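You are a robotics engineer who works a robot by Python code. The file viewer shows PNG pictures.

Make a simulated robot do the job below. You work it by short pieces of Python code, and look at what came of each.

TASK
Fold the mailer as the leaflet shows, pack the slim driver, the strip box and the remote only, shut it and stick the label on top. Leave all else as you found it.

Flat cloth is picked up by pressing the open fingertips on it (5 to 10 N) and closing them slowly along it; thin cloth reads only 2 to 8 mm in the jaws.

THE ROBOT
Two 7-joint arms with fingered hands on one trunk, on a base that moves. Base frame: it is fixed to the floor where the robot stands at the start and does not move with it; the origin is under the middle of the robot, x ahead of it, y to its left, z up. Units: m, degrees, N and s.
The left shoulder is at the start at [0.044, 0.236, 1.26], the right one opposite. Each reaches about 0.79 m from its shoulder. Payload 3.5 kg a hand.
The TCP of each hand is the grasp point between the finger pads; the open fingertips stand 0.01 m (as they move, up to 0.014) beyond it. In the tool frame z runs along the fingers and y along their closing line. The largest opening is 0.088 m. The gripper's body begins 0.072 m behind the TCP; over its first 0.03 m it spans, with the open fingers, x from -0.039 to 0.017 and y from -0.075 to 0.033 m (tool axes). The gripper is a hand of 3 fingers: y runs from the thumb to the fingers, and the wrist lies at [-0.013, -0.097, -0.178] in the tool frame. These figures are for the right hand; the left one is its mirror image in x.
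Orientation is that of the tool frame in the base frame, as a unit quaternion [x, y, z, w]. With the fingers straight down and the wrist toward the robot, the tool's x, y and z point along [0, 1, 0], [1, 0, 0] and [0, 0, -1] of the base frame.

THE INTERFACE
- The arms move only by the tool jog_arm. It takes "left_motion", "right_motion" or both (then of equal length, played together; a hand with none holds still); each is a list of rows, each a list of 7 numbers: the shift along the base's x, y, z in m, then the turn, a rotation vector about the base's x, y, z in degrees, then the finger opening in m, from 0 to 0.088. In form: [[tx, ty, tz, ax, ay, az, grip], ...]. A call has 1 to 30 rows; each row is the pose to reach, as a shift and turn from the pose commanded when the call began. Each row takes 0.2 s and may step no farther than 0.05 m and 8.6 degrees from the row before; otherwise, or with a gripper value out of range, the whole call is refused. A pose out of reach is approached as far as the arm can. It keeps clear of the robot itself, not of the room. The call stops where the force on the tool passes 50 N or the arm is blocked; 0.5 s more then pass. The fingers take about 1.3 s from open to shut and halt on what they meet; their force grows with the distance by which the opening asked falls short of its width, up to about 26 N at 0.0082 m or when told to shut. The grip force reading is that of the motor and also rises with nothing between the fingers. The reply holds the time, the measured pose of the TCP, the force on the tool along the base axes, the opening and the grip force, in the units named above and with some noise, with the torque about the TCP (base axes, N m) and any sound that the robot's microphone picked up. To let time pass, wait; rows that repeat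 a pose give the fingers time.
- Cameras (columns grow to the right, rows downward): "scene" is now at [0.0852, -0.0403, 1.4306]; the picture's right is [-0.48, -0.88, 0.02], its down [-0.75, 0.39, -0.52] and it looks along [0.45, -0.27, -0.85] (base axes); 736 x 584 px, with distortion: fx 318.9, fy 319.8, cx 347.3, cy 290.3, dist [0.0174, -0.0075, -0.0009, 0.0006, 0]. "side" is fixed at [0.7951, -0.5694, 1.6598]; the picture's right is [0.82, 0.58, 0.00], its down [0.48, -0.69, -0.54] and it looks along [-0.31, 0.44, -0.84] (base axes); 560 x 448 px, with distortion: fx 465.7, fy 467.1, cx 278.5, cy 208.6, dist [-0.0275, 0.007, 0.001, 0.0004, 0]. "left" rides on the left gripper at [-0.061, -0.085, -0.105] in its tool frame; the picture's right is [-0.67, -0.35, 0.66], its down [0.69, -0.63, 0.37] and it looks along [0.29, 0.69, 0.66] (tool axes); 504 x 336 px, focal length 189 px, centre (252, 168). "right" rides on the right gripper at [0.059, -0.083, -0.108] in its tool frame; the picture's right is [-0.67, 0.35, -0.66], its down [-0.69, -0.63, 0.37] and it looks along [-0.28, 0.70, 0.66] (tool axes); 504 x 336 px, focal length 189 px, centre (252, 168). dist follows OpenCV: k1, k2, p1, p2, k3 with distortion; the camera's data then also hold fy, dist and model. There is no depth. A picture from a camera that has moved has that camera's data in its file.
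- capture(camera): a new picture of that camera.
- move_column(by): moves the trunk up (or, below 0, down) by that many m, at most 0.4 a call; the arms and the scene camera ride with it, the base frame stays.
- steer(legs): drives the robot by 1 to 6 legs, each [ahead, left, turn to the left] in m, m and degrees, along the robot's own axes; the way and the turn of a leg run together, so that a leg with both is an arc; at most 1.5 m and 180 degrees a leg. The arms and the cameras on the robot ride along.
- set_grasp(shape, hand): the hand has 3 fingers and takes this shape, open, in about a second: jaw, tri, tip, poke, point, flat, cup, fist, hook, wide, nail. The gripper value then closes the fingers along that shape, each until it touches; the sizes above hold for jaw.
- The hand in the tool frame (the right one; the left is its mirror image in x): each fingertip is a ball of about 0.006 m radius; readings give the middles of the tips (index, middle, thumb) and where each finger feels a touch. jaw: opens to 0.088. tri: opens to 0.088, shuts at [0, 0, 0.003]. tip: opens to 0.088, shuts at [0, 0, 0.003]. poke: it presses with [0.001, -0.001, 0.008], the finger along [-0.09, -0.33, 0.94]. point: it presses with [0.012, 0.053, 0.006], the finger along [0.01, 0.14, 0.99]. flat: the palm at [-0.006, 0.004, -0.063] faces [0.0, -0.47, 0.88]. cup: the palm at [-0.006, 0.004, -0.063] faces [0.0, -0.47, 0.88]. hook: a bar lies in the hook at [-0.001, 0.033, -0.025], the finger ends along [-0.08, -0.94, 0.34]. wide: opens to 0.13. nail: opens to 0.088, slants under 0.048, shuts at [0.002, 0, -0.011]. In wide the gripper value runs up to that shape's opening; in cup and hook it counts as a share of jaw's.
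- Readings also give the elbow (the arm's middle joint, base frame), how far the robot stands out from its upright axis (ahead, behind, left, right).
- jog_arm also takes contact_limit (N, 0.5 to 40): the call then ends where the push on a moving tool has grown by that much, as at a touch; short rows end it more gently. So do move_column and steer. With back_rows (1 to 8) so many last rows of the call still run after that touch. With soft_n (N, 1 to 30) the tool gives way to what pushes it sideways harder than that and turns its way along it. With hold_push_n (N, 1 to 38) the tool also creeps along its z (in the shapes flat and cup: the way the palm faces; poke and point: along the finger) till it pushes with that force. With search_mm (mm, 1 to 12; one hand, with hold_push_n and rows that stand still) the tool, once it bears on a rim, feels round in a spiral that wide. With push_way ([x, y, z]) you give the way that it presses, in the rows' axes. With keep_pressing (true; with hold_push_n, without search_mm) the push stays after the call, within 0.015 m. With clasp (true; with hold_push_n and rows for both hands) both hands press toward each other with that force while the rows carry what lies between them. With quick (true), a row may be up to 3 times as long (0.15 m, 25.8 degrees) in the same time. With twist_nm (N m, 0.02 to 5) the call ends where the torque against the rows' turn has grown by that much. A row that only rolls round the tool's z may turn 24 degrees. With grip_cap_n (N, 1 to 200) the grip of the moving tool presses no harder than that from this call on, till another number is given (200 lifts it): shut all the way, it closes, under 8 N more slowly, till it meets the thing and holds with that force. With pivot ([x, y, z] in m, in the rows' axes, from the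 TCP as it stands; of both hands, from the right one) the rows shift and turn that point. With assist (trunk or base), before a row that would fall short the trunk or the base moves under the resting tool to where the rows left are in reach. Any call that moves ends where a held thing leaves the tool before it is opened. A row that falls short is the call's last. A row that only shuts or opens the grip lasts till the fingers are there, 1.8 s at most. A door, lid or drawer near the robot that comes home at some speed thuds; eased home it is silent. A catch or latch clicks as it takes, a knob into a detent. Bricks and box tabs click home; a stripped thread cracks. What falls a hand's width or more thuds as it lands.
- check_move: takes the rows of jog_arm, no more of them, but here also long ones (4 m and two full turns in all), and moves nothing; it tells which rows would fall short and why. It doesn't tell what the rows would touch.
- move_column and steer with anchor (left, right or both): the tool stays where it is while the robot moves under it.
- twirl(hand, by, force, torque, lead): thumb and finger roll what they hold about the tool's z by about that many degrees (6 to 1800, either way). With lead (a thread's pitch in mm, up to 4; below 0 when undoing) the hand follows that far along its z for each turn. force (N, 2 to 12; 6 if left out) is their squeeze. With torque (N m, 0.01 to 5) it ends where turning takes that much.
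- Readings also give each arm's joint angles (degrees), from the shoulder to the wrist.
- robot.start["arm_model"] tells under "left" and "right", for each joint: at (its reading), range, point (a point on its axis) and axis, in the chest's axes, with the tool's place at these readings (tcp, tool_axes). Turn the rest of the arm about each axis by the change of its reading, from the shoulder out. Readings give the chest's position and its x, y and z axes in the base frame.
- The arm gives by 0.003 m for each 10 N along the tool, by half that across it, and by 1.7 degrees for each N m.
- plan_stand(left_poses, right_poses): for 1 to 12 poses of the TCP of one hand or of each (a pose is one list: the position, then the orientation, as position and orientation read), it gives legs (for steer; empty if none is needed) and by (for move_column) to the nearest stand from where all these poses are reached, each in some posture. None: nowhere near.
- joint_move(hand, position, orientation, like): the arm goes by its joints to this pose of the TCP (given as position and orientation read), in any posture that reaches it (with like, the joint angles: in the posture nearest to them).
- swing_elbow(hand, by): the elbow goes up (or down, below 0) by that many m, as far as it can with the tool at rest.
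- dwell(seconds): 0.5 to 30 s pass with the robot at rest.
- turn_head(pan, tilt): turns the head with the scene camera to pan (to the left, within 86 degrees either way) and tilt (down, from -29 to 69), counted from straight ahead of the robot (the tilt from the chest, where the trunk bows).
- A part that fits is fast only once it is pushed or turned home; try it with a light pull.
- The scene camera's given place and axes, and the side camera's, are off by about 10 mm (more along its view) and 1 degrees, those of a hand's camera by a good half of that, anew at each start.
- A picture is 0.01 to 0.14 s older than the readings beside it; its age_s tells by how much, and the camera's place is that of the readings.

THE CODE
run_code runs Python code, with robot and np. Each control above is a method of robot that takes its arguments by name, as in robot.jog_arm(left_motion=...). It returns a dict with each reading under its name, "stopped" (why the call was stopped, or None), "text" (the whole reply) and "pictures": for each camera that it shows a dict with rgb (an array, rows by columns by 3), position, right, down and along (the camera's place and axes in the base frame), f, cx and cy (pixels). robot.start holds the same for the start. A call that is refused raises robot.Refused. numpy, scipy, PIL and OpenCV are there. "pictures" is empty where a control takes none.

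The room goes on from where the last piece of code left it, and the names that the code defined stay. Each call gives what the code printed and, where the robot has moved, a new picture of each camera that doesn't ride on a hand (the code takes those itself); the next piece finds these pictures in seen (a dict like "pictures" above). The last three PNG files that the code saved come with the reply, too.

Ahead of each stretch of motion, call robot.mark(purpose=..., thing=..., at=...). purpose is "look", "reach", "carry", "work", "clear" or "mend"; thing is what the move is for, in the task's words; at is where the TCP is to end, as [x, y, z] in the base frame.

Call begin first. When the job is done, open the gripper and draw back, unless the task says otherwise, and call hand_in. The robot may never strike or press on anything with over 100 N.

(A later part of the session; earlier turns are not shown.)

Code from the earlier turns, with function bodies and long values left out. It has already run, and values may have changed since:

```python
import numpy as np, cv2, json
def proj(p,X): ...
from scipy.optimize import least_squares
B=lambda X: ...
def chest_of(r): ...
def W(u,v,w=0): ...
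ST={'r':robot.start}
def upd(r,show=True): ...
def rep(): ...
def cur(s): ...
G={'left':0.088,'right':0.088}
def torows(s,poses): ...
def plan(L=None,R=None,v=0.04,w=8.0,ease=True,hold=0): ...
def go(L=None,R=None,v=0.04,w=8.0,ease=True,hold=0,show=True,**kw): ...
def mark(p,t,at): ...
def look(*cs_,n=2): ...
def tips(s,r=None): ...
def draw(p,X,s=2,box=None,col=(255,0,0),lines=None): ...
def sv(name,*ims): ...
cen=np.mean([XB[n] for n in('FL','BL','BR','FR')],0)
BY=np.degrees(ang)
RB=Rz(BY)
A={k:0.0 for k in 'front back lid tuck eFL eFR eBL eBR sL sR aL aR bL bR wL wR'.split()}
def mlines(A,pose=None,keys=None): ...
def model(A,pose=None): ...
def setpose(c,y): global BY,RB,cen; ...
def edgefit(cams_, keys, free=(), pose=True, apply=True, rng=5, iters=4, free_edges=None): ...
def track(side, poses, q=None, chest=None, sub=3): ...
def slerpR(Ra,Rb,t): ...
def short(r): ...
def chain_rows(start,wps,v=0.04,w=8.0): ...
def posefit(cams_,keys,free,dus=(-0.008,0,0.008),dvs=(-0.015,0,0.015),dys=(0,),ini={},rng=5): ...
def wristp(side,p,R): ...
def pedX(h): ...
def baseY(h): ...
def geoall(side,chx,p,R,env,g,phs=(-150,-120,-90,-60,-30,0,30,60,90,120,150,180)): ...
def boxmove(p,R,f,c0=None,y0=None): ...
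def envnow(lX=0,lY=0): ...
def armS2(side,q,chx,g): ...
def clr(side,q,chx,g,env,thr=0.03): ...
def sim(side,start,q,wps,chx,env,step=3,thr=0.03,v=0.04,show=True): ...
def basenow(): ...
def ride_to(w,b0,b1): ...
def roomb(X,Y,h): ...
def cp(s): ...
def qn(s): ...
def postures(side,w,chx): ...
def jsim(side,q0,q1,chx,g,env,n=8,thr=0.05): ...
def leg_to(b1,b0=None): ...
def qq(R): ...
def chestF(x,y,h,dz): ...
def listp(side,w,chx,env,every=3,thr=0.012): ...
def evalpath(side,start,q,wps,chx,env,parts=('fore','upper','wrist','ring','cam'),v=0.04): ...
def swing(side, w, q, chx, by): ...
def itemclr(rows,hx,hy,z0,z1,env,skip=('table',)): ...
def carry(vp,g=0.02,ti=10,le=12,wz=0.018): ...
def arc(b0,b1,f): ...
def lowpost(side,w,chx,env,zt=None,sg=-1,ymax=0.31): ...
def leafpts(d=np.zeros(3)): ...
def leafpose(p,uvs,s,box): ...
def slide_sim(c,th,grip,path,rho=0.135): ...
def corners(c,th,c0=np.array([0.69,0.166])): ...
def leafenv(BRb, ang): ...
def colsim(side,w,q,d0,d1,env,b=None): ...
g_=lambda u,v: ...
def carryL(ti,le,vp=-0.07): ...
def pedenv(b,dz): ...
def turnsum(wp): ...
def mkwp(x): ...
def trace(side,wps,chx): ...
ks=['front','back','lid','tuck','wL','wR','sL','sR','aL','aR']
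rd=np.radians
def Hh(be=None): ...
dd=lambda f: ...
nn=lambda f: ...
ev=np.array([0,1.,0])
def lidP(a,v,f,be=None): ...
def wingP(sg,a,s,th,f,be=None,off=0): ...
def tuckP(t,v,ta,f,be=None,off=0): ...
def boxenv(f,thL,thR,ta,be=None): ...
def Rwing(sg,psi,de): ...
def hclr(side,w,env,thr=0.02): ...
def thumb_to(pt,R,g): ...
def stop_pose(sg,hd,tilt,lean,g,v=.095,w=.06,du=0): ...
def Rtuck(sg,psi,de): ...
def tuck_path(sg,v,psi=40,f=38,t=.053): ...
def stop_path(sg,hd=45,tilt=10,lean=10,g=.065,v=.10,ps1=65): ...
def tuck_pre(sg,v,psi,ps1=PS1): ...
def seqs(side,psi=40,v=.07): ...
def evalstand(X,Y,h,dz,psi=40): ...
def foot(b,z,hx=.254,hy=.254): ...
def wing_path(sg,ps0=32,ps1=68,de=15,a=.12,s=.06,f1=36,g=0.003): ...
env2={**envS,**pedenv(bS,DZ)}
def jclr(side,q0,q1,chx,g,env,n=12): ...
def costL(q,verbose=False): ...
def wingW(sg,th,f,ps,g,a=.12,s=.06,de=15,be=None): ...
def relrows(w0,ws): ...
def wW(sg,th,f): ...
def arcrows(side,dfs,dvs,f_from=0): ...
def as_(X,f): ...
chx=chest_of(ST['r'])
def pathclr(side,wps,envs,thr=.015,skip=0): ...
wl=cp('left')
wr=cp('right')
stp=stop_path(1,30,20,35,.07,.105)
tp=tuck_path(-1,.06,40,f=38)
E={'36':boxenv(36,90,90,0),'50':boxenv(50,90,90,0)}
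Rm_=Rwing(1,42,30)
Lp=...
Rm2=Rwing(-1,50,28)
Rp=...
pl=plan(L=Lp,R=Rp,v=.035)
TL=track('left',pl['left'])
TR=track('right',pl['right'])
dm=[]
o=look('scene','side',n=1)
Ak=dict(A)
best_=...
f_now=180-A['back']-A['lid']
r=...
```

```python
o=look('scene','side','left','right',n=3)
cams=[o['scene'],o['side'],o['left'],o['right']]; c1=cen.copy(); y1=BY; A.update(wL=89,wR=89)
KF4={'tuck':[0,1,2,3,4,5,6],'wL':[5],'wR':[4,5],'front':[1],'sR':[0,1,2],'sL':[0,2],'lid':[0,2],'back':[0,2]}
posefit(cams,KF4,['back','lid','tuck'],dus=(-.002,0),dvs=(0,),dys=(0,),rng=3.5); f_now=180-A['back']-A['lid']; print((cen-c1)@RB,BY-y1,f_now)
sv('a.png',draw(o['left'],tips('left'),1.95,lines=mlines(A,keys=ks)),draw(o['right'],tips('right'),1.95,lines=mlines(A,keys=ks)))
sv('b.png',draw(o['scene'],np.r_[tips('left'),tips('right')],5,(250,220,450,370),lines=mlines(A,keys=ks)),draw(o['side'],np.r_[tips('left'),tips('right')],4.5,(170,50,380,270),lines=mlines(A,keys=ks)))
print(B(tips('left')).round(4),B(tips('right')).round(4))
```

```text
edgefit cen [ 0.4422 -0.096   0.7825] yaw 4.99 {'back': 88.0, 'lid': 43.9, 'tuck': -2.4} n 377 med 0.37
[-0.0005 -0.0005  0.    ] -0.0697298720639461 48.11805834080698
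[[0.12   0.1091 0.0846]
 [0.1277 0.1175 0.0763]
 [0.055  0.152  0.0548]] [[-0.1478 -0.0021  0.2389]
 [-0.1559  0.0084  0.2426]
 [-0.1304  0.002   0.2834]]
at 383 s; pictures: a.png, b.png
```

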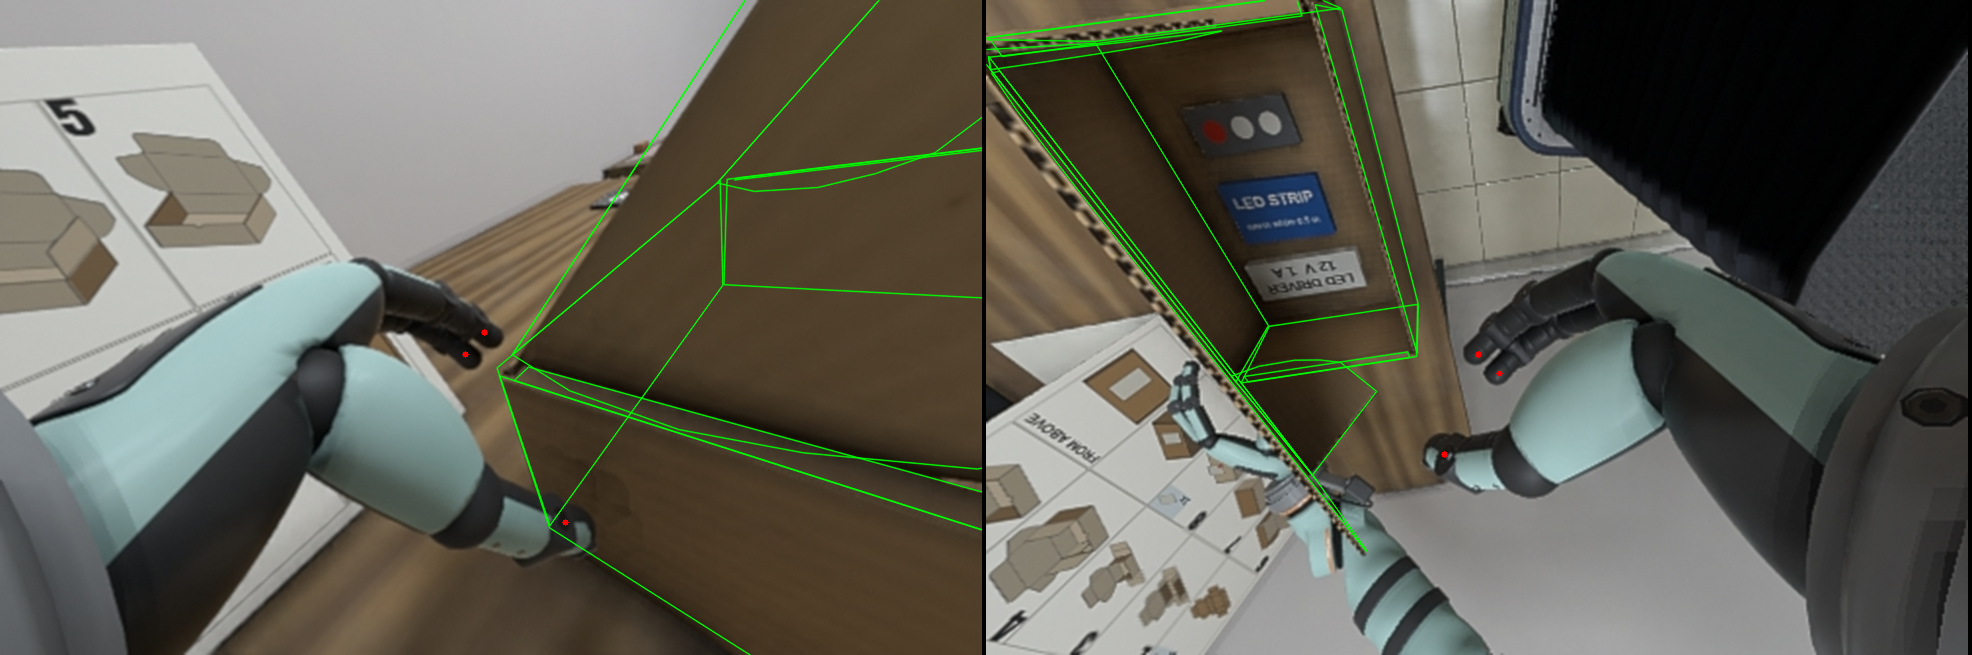

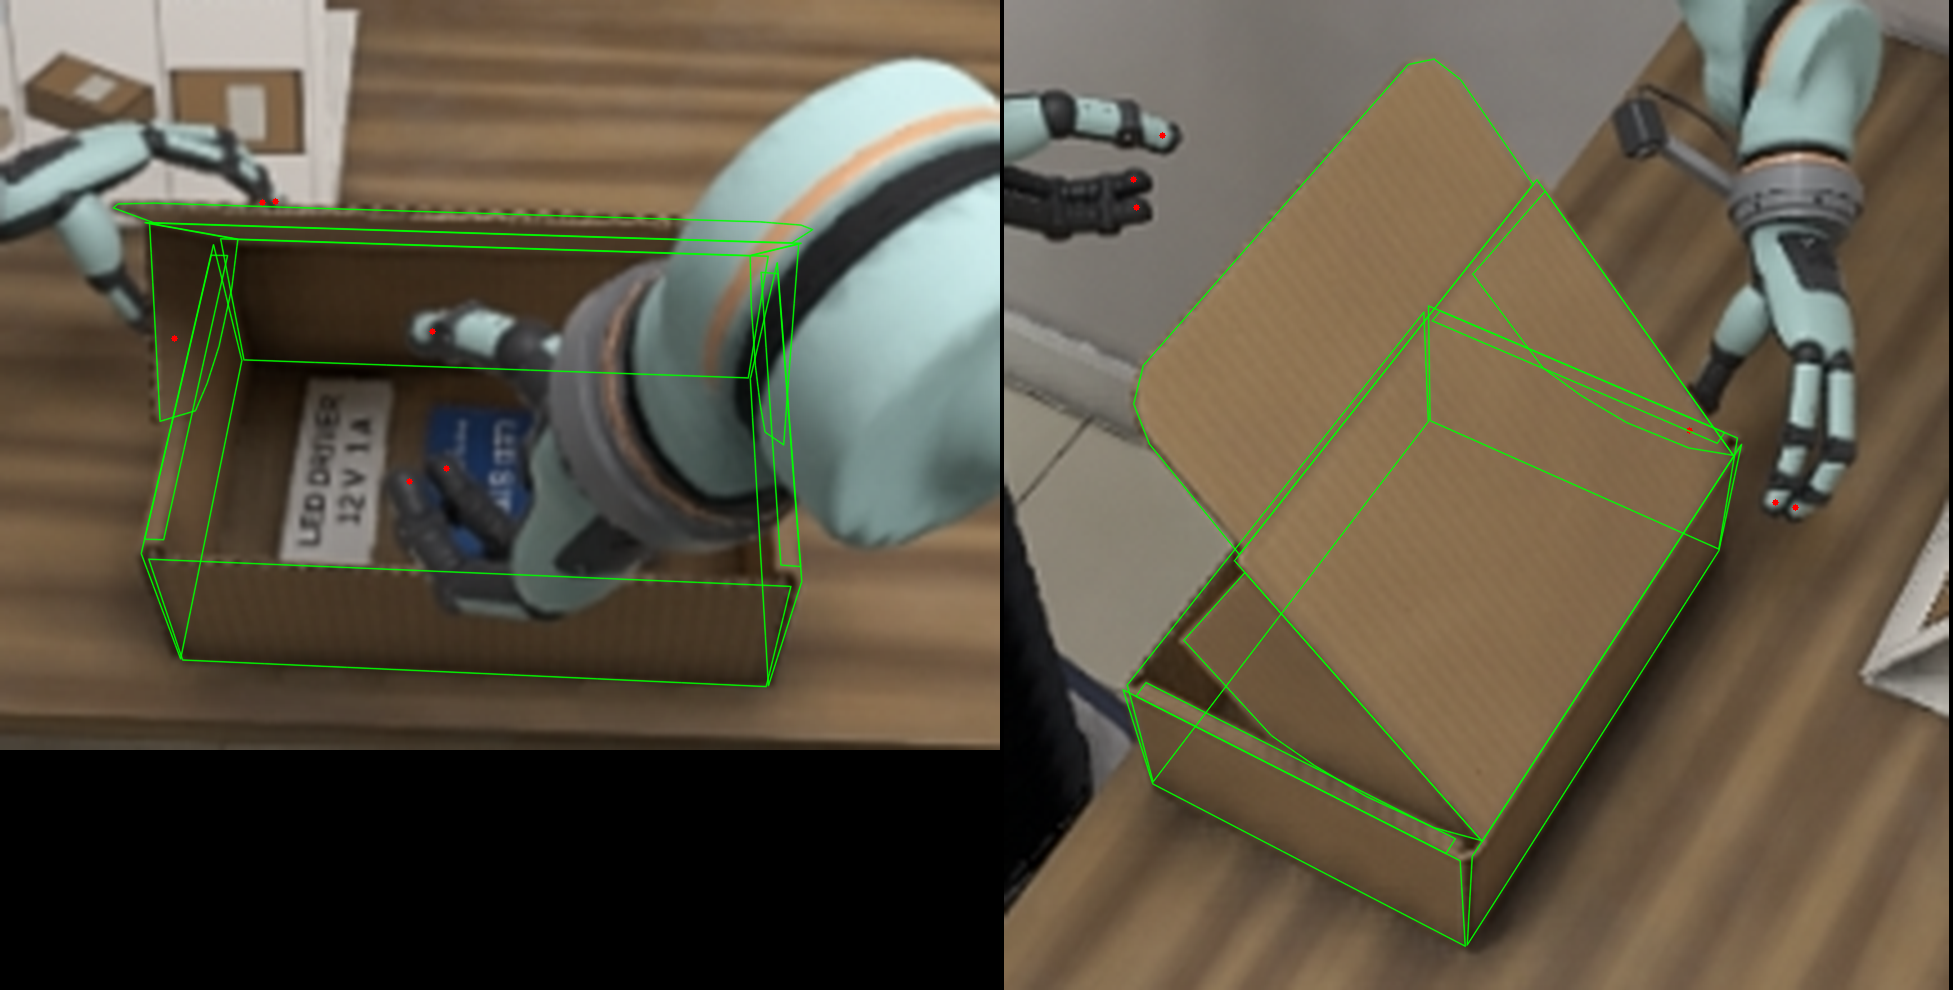

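```python
chx=chest_of(ST['r']); FT=48.8; VT=.072; T0=.054
def pinchW(ta,f,de,g,t=T0):
    R=Rtuck(-1,40,de); return (tuckP(t,VT,ta,f,off=.0012)-R[:,2]*.003,R,g)
g0=pinchW(0,FT,35,.034)
Rp=[(g0[0]+RB@(dd(FT-6)*.055-ev*.02),Rtuck(-1,40,33),.036),g0]
stp=stop_pose(1,30,20,35,.07,.103,du=.0015)
Lp=[(stp[0]+RB@np.array([.008,.003,.006]),stp[1],.07),stp]
E={'':boxenv(FT,89,89,0)}
print('L',pathclr('left',Lp,E,.012)); print('R',pathclr('right',Rp,E,.015))
# fold
fold=[(8,47.5,33),(18,46,29),(30,44.5,25),(42,43,20),(54,41.5,16),(64,40.5,13)]
PW=[pinchW(ta,f,de,0.) for ta,f,de in fold]
def thumbW(ta,f,de,g,t):
    R=Rtuck(-1,40,de); return (thumb_to(tuckP(t,VT,ta,f,off=.003+.0055),R,g),R,g)
m0=13-(40.5-64); t1=T0-.0075*np.tan(rd(m0)); print('mismatch',m0,t1)
push=[(70,40,15,.02),(76,39,19,.04),(84,37.5,25,.04),(93,36,31,.04),(101,34.5,36,.04),(107,33,39,.04),(108,31,40,.04),(108,28,40,.04),(107,25,41,.04),(105,22,42,.04),(103,19,43,.04)]
TW=[]; 
for ta,f,de,g in push:
    t=t1-.006*rd(de-(f-ta)-m0); TW.append(thumbW(ta,f,de,g,t))
    print(ta,f,round(t,4),'tcp',B(TW[-1][0]).round(3),'tip',B(tuckP(.08,0,ta,f,off=.003)).round(3)[[0,2]],hclr('right',TW[-1],boxenv(f,89,89,ta),.012))
for (ta,f,de),w in zip(fold,PW): print(ta,f,B(w[0]).round(3),hclr('right',(w[0],w[1],.003),boxenv(f,89,89,ta),.006))
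print(evalpath('left',cp('left'),qn('left'),Lp,chx,env2)[1:]); print(evalpath('right',cp('right'),qn('right'),Rp+PW+TW,chx,env2)[1:])
```

```text
L {'sL:thT': (6, 5), 'lid:idx': (6, 5), 'back:idxT': (3, 5), 'back:idx': (1, 5), 'sL:idx': (5, 5), 'back:midT': (12, 5)}
R {'tuck:idxT': (13, 21), 'tuck:thT': (15, 18), 'tuck:th': (11, 22), 'tuck:thB': (12, 22), 'tuck:midT': (15, 22)}
mismatch 36.5 0.048450291937286345
70 40 0.0476 tcp [-0.089  0.071  0.163] tip [-0.108  0.158] {'tuck:idxT': 10, 'tuck:mid': 4, 'tuck:thT': 1, 'tuck:th': 10, 'tuck:idx': 3, 'tuck:midT': 3}
76 39 0.0464 tcp [-0.092  0.071  0.147] tip [-0.105  0.147] {'tuck:thT': 1, 'tuck:th': 10}
84 37.5 0.0448 tcp [-0.092  0.071  0.14 ] tip [-0.099  0.134] {'tuck:idxT': 10, 'tuck:thT': 1, 'tuck:th': 11, 'tuck:idx': 12, 'tuck:midT': 10}
93 36 0.0431 tcp [-0.09   0.071  0.133] tip [-0.091  0.121] {'tuck:idxT': 9, 'tuck:thT': 1, 'tuck:th': 11}
101 34.5 0.0415 tcp [-0.089  0.071  0.127] tip [-0.082  0.11 ] {'tuck:thT': 1, 'tuck:th': 10}
107 33 0.0404 tcp [-0.087  0.071  0.123] tip [-0.075  0.103] {'tuck:thT': 1, 'tuck:th': 9, 'fr:idxT': 10}
108 31 0.04 tcp [-0.088  0.071  0.118] tip [-0.074  0.097] {'tuck:thT': 1, 'tuck:th': 9, 'fr:idxT': 8}
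108 28 0.0397 tcp [-0.091  0.071  0.109] tip [-0.074  0.088] {'tuck:thT': 1, 'tuck:th': 8, 'fr:idxT': 8}
107 25 0.0394 tcp [-0.094  0.071  0.102] tip [-0.075  0.08 ] {'tuck:thT': 1, 'tuck:th': 8, 'fr:idxT': 11}
105 22 0.0392 tcp [-0.097  0.071  0.094] tip [-0.077  0.071] {'tuck:thT': 1, 'tuck:th': 8}
103 19 0.039 tcp [-0.099  0.071  0.086] tip [-0.079  0.063] {'tuck:thT': 1, 'tuck:th': 7}
8 47.5 [-0.065  0.07   0.248] {'tuck:idxT': -2, 'tuck:thT': 2, 'tuck:th': 5, 'tuck:idx': 5, 'tuck:midT': -1}
18 46 [-0.075  0.07   0.236] {'tuck:idxT': -1, 'tuck:thT': 2, 'tuck:idx': 5, 'tuck:midT': -1}
30 44.5 [-0.083  0.07   0.221] {'tuck:idxT': -1, 'tuck:mid': 5, 'tuck:thT': 2, 'tuck:idx': 4, 'tuck:midT': -2}
42 43 [-0.088  0.07   0.205] {'tuck:idxT': -1, 'tuck:mid': 2, 'tuck:thT': 2, 'tuck:idx': 2, 'tuck:midT': -4}
54 41.5 [-0.09   0.07   0.189] {'tuck:idxT': -1, 'tuck:mid': -1, 'tuck:thT': 1, 'tuck:idx': 0, 'tuck:midT': -5}
64 40.5 [-0.089  0.07   0.177] {'tuck:idxT': -1, 'tuck:mid': -4, 'tuck:thT': 1, 'tuck:idx': -3, 'tuck:midT': -6}
(array([  67.1086,   45.6072, -121.4185,   47.4125,   41.4561,   53.9249,   62.7811]), {'jm': 25, 'miss': 0.0, 'clr': (81, 'table:ring'), 'dq': 5, 'ez': (1.14, 1.14)})
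(array([  74.5051,   11.996 ,  -86.3852,   76.8576,   95.8405,  -50.9342, -126.8386]), {'jm': 33, 'miss': 0.0, 'clr': (141, 'ped1:wrist'), 'dq': 18, 'ez': (1.13, 1.25)})
at 383 s; pictures: none, as the robot has not moved
```

```python
T0=.058
g0=pinchW(0,FT,35,.034,T0)
Rp=[(g0[0]+RB@(dd(FT-6)*.05-ev*.02),Rtuck(-1,40,33),.036),g0]
mark('reach','mailer tuck flap',g0[0])
r=go(L=Lp,R=Rp,v=.028,show=False); short(r); print(r['left_force'],r['right_force'])
r=robot.jog_arm(right_motion=[[0,0,0,0,0,0,0.]],grip_cap_n=10); G['right']=0.; upd(r,False); rep()
o=look('scene','side','left','right',n=2)
cams=[o['scene'],o['side'],o['left'],o['right']]; c1=cen.copy(); y1=BY
posefit(cams,KF4,['back','lid','tuck'],dus=(0,),dvs=(0,),dys=(0,),rng=4); f_now=180-A['back']-A['lid']; print((cen-c1)@RB,BY-y1,f_now)
sv('a.png',draw(o['left'],tips('left'),1.95,lines=mlines(A,keys=ks)),draw(o['right'],tips('right'),1.95,lines=mlines(A,keys=ks)))
sv('b.png',draw(o['scene'],np.r_[tips('left'),tips('right')],5,(250,220,450,370),lines=mlines(A,keys=ks)),draw(o['side'],np.r_[tips('left'),tips('right')],4.5,(170,50,380,270),lines=mlines(A,keys=ks)))
print(B(tips('left')).round(4),B(tips('right')).round(4))
```

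```text
[0.1, 0.0, 0.6] [1.3, 0.3, 0.3]
t 386.3 stopped: None
  l p [0.5021 0.039  0.8265] box [0.0714 0.1293 0.044 ] F [0.1, 0.5, -0.3] M [-0.01, -0.04, 0.02] w 0.0693 gf 0.0 
     q [66.8, 46.1, -120.9, 47.5, 40.9, 54.3, 62.6] el [0.2273, 0.1942, 1.139]
  r p [ 0.3761 -0.0333  1.0424] box [-0.0604  0.0682  0.2599] F [0.3, 0.2, 0.5] M [0.0, 0.04, 0.03] w 0.0012 gf 10.3 
     q [89.1, 19.5, -74.5, 86.0, 103.5, -64.7, -118.3] el [0.2381, -0.4208, 1.2188]
  > left_mean force: [0.28, 0.21, 0.12]
  > right_mean force: [-0.2, -0.1, 0.07]
  > right_touch: [[0.007, -0.0002, 0.0034], [-0.0093, -0.0018, 0.0041], [0.0, -0.0052, 0.0007]]
  > right joints allow a turn about the tool's z of: [210.0, -170.0]
  > stops so far: 2
edgefit cen [ 0.4414 -0.0956  0.7825] yaw 5.23 {'back': 89.1, 'lid': 41.1, 'tuck': -1.2} n 333 med 0.3
[-0.0008  0.0005  0.    ] 0.24406714834380683 49.88862463523634
[[0.1033 0.1045 0.0584]
 [0.1111 0.1129 0.0501]
 [0.0385 0.1468 0.0272]] [[-0.0581  0.0659  0.2538]
 [-0.0639  0.0782  0.2603]
 [-0.0529  0.0685  0.2666]]
at 386 s; pictures: scene, side, a.png, b.png
```

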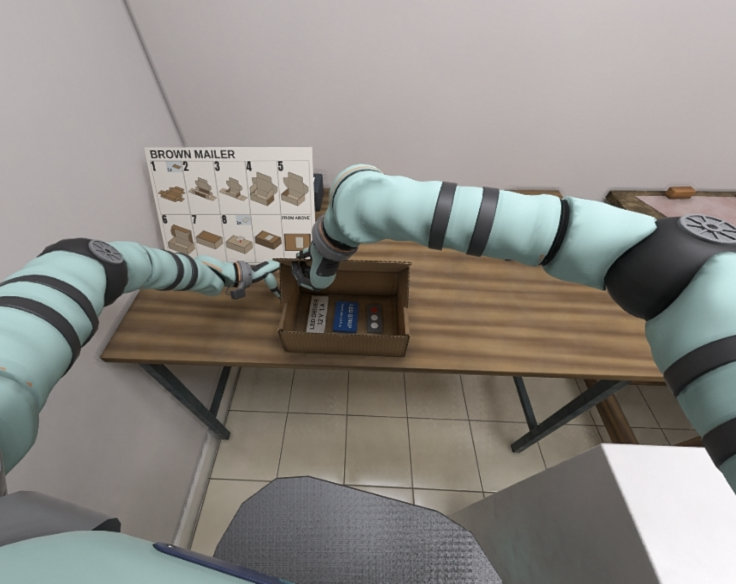

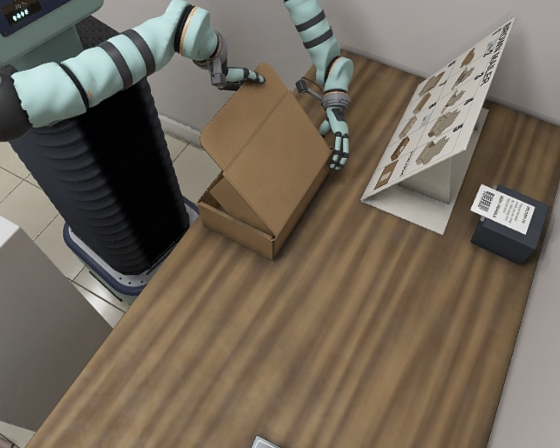

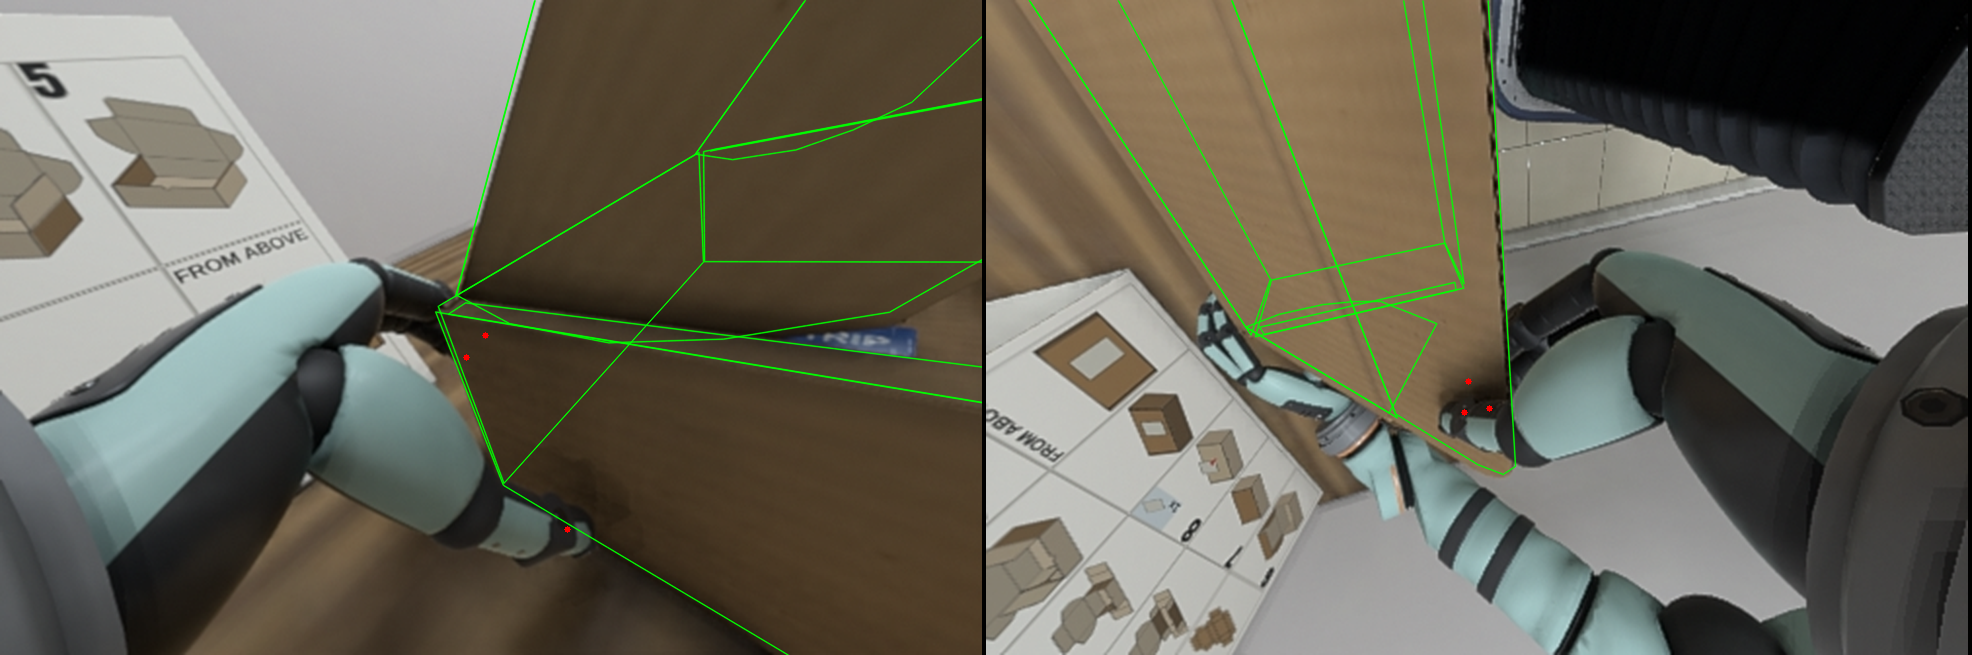

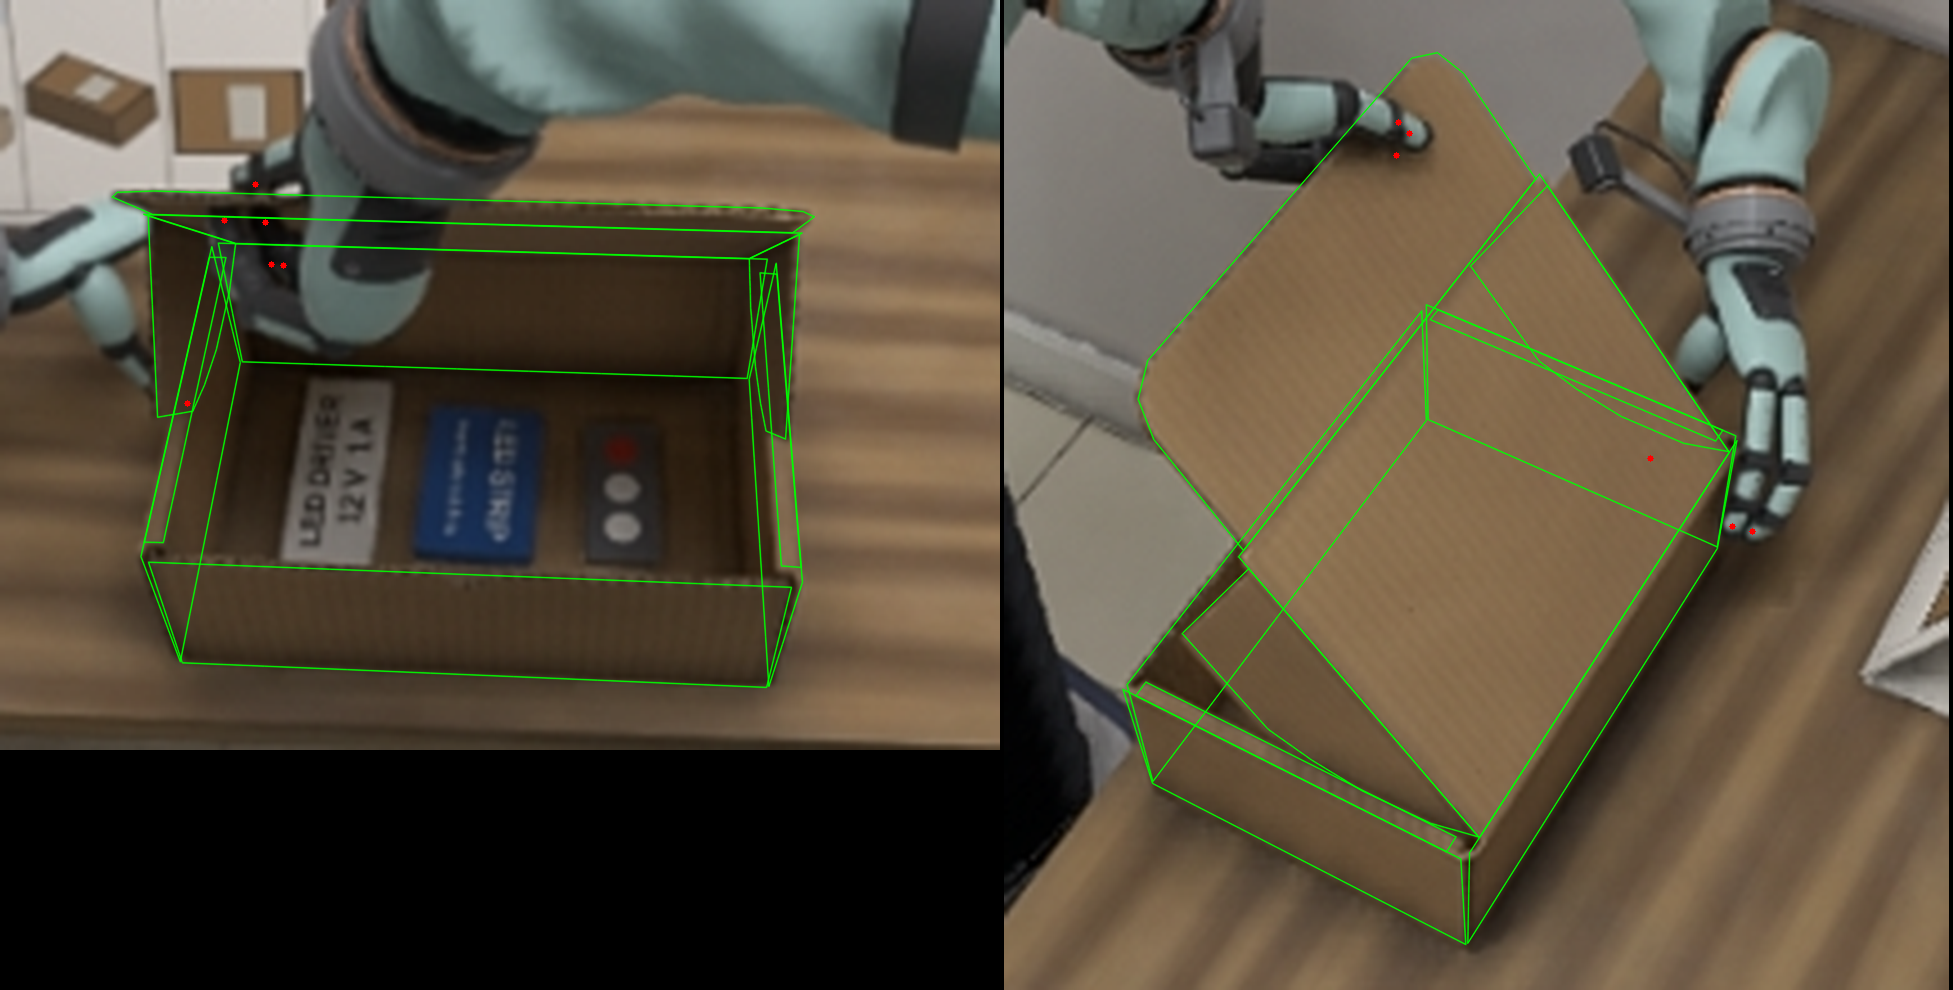

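```python
A['back']=88.5; A['tuck']=0
pc=B((tips('right')[:2].mean(0)+tips('right')[2])/2)-Hh(); T0=float(np.hypot(pc[0],pc[2])-.168); FT=float(np.degrees(np.arctan2(pc[2],-pc[0])))-.3; VT=float(pc[1]); print(T0,FT,VT)
w0=pinchW(0,FT,35,0.,T0)
fold=[(4,49,34.5),(12,47.5,32),(23,45.5,28),(35,44,23),(47,42.5,18),(57,41.5,14)]
PW=[pinchW(ta,f,de,0.,T0) for ta,f,de in fold]
m0=14-(41.5-57); t1=T0-.0075*np.tan(rd(m0))
push=[(63,41,14,.012),(69,40,16,.025),(76,39,20,.038),(84,38,26,.04),(92,36.5,32,.04),(99,35.5,37,.04),(102,35,39,.04)]
tth=lambda ta,f,de: t1-.006*rd(de-(f-ta)-m0)
TW=[thumbW(ta,f,de,g,tth(ta,f,de)) for ta,f,de,g in push]
for (ta,f,de,g),w in zip(push,TW): print(ta,f,round(tth(ta,f,de),4),B(w[0]).round(3),hclr('right',w,boxenv(f,89,89,ta),.006))
rR=relrows(w0,PW+TW); dl=RB@np.array([-.003,0,0]); rL=[[float(dl[0]),float(dl[1]),0,0,0,0,.07]]*len(rR)
print(robot.check_move(left_motion=rL,right_motion=rR)['text'][:60])
mark('work','mailer tuck flap',TW[-1][0])
r=robot.jog_arm(left_motion=rL,right_motion=rR); G['right']=.04; upd(r,False); rep()
o=look('scene','side','left','right',n=2); A.update(tuck=102,lid=180-A['back']-35)
sv('a.png',draw(o['left'],tips('left'),1.95,lines=mlines(A,keys=ks)),draw(o['right'],tips('right'),1.95,lines=mlines(A,keys=ks)))
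sv('b.png',draw(o['scene'],np.r_[tips('left'),tips('right')],5,(250,220,450,370),lines=mlines(A,keys=ks)),draw(o['side'],np.r_[tips('left'),tips('right')],4.5,(170,50,380,270),lines=mlines(A,keys=ks)))
print(B(tips('left')).round(4),B(tips('right')).round(4))
```

```text
0.06020856030689736 49.5226843179132 0.07028160949513101
63 41 0.0553 [-0.095  0.069  0.173] {'tuck:idxT': 6, 'tuck:mid': 4, 'tuck:thT': 1, 'tuck:idx': 4, 'tuck:midT': 1}
69 40 0.0543 [-0.097  0.069  0.159] {'tuck:thT': 1}
76 39 0.0531 [-0.098  0.069  0.145] {'tuck:thT': 1}
84 38 0.0515 [-0.097  0.069  0.137] {'tuck:thT': 1}
92 36.5 0.0499 [-0.095  0.069  0.129] {'tuck:thT': 1}
99 35.5 0.0485 [-0.093  0.069  0.125] {'tuck:thT': 1}
102 35 0.048 [-0.092  0.069  0.123] {'tuck:thT': 1}
every row is in reach
left fingertips at the last pose, as n
t 389.4 stopped: None
  l p [0.4991 0.0393 0.8289] box [0.0698 0.1291 0.0464] F [6.8, 3.7, 2.1] M [-0.13, 0.23, 0.14] w 0.0696 gf 0.1 
     q [66.9, 46.7, -120.8, 48.4, 41.1, 54.0, 62.7] el [0.2246, 0.1952, 1.1409]
  r p [ 0.3397 -0.0369  0.9029] box [-0.0959  0.0677  0.1204] F [-9.4, -6.8, 6.3] M [0.13, -0.41, -0.48] w 0.0459 gf 0.1 
     q [78.8, 15.1, -87.1, 83.7, 90.4, -49.6, -119.4] el [0.227, -0.413, 1.152]
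  > left_touch: [[-0.0078, 0.0359, -0.0308], -, -]
  > right_touch: [-, -, [0.0025, -0.0291, 0.0021]]
  > left joints allow a turn about the tool's z of: [10.0, -40.0]
  > right joints allow a turn about the tool's z of: [170.0, -130.0]
  > stops so far: 2
[[0.1036 0.1035 0.0616]
 [0.1083 0.1137 0.0525]
 [0.0354 0.1471 0.0297]] [[-0.1083  0.0663  0.0971]
 [-0.1143  0.0767  0.1024]
 [-0.0746  0.0675  0.1456]]
at 389 s; pictures: scene, side, a.png, b.png
```

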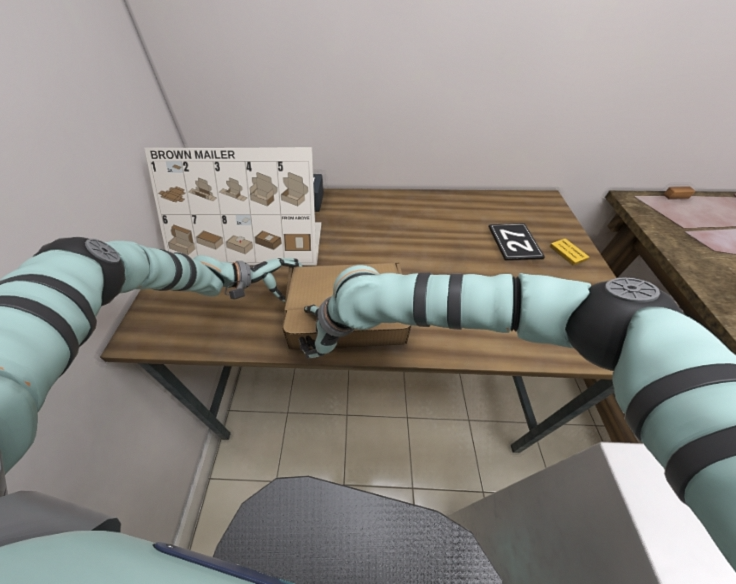

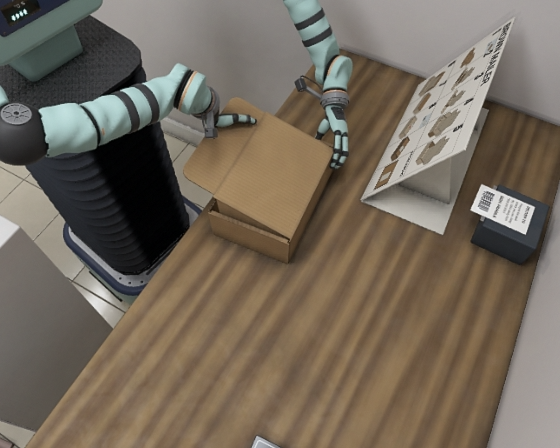

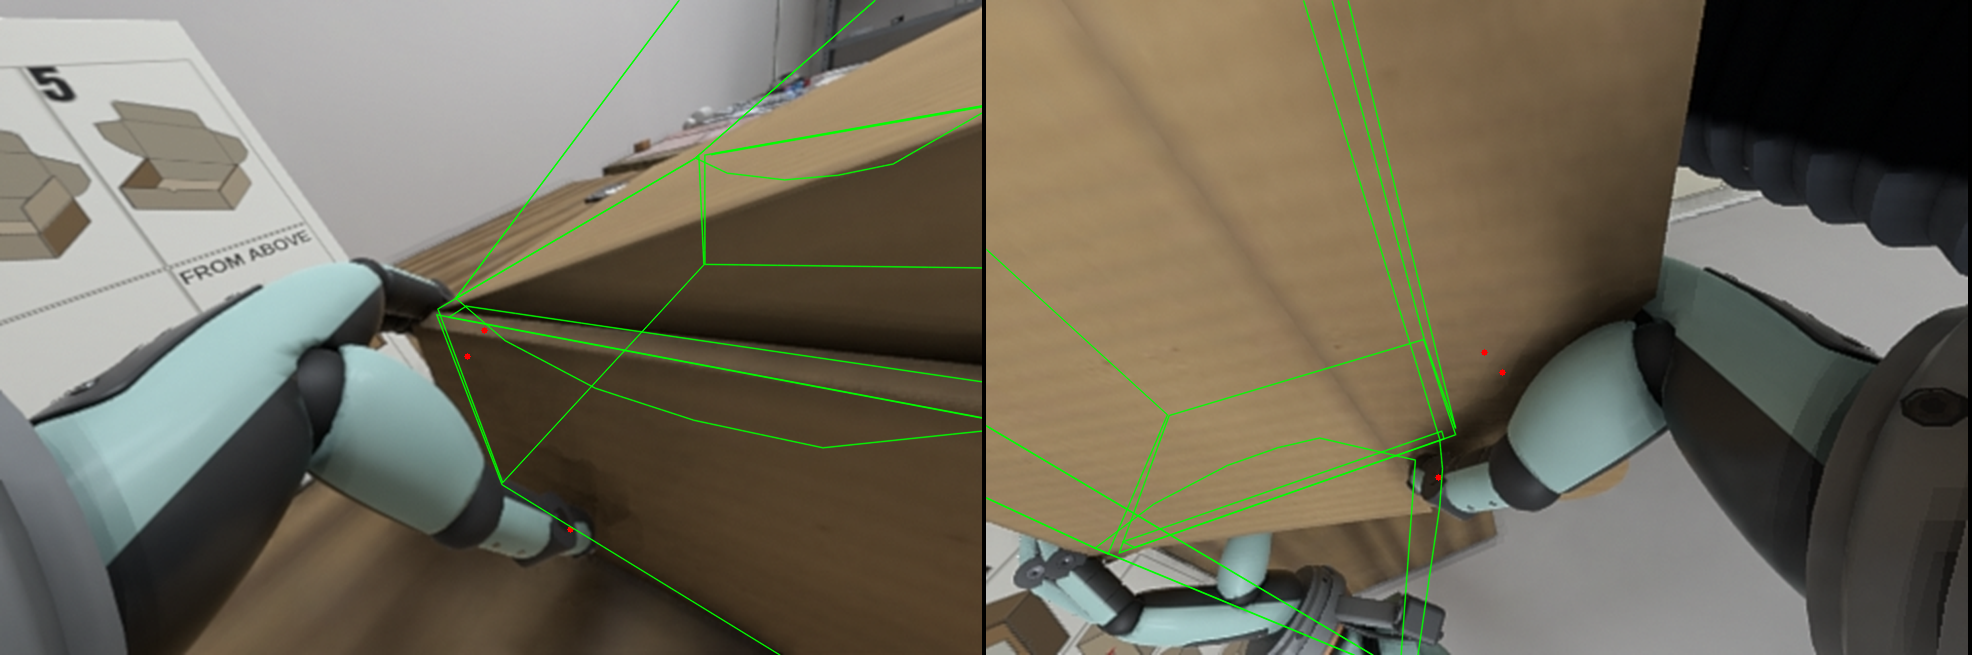

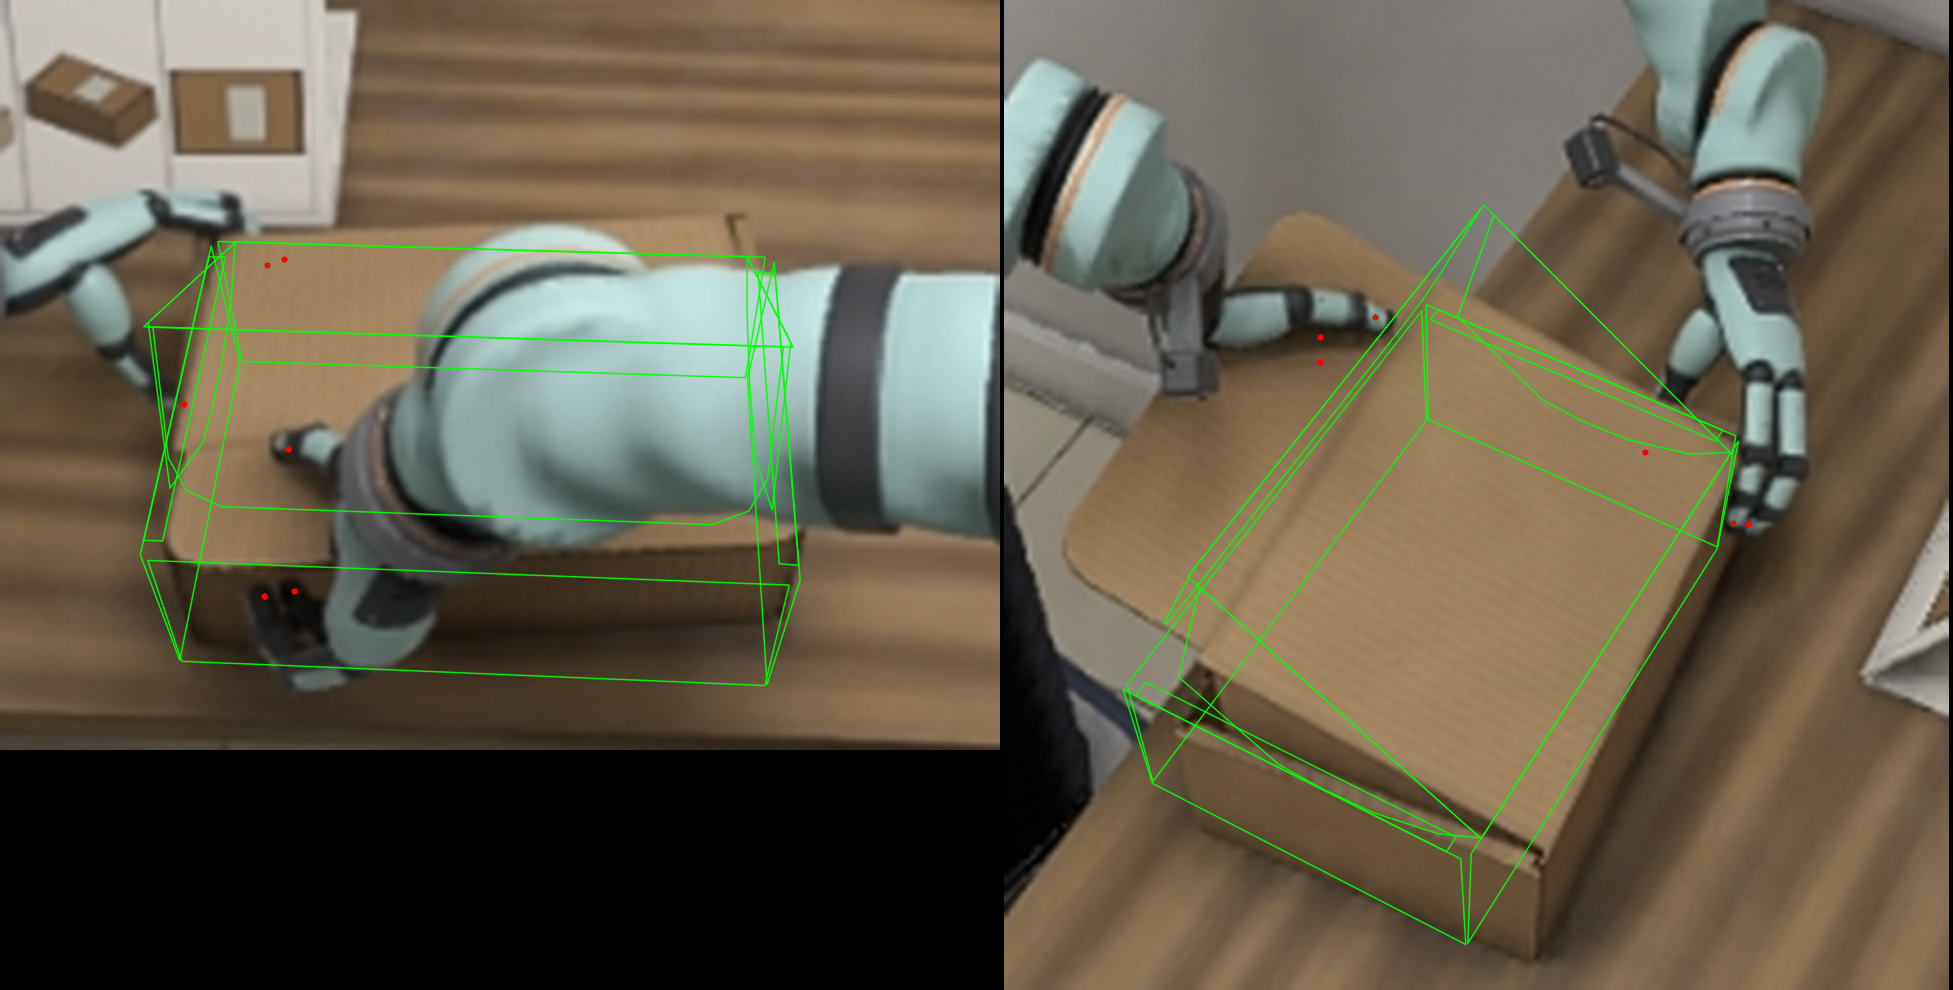

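```python
o=look('scene','side','left','right',n=3)
cams=[o['scene'],o['side'],o['left'],o['right']]; c1=cen.copy(); y1=BY
Ak=dict(A)
# hand-picked points for a first fit (side picture, crop 170,50 at 4.5x; scene crop 250,220 at 5x)
sp=lambda x,y:((x-1004+.5)/4.5-.5+170,(y+.5)/4.5-.5+50); cpx=lambda x,y:((x+.5)/5-.5+250,(y+.5)/5-.5+220)
def pts(v):
    a=dict(Ak); a.update(back=89,lid=v[3],tuck=v[4]); T,S=model(a,(c1+np.array([v[0],v[1],0]),y1+v[2])); return S
def res(v):
    S=pts(v); r=[]
    r+=list(proj(o['side'],S['sR'][3:4])[0]-sp(1538,960)); r+=list(proj(o['side'],S['sR'][2:3])[0]-sp(1538,866))
    r+=list(proj(o['side'],S['sR'][1:2])[0]-sp(1178,730)); r+=list(proj(o['side'],S['lid'][2:3])[0]-sp(1210,660))
    r+=list(proj(o['side'],S['tuck'][5:6])[0]-sp(1065,552)); r+=list(proj(o['side'],S['tuck'][2:3])[0]-sp(1290,213))
    r+=list(proj(o['scene'],S['sR'][2:3])[0]-cpx(745,214)); r+=list(proj(o['scene'],S['tuck'][2:3])[0]-cpx(175,560)); r+=list(proj(o['scene'],S['floor'][0:1])[0]-cpx(200,645))
    return np.array(r)
s=least_squares(res,[.015,0,4,75,8],loss='soft_l1',x_scale=[.001,.001,1,1,1]); print(s.x,res(s.x).round(1))
setpose(c1+np.array([s.x[0],s.x[1],0]),y1+s.x[2]); A.update(back=89,lid=s.x[3],tuck=s.x[4])
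KF5={'tuck':[0,1,2,3,4,5,6],'sR':[0,1,2,3],'sL':[2,3],'lid':[0,2],'back':[1]}
posefit(cams,KF5,['lid','tuck'],dus=(0,),dvs=(0,),dys=(0,),rng=3); f_now=180-A['back']-A['lid']; print((cen-c1)@RB,BY-y1,f_now,A['tuck'])
sv('a.png',draw(o['left'],tips('left'),1.95,lines=mlines(A,keys=ks)),draw(o['right'],tips('right'),1.95,lines=mlines(A,keys=ks)))
sv('b.png',draw(o['scene'],np.r_[tips('left'),tips('right')],5,(250,220,450,370),lines=mlines(A,keys=ks)),draw(o['side'],np.r_[tips('left'),tips('right')],4.5,(170,50,380,270),lines=mlines(A,keys=ks)))
print(B(tips('left')).round(4),B(tips('right')).round(4))
print(hclr('right',(*cur('right'),.045),boxenv(f_now,89,89,A['tuck']),.01),hclr('left',(*cur('left'),.07),boxenv(f_now,89,89,A['tuck']),.01))
```

```text
[ 0.0174  0.0035  6.1475 74.3942 -1.4465] [-0.2 -1.4  0.2  0.7 -0.8  0.1 -0.5 -0.3  1.   1.1  2.5 -0.1 -0.  -0.1  0.3 -0.1 -0.3  1.7]
edgefit cen [ 0.4581 -0.0943  0.7825] yaw 10.96 {'lid': 75.1, 'tuck': -5.2} n 328 med 0.35
[ 0.0167 -0.0019  0.    ] 5.72749497569498 15.88220408150454 -5.228427820883263
[[0.0968 0.0946 0.0616]
 [0.1024 0.1043 0.0525]
 [0.0332 0.1447 0.0297]] [[-0.1178  0.0787  0.0971]
 [-0.1228  0.0897  0.1024]
 [-0.0841  0.0766  0.1456]]
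{'tuck:palm': -3, 'tuck:thT': -5, 'tuck:th': -3, 'tuck:thB': -8} {'lid:idx': 0, 'back:idxT': -4, 'back:mid': 7, 'back:idx': -4, 'back:midT': 5, 'sL:thT': 5, 'sL:idx': 0}
at 389 s; pictures: a.png, b.png
```

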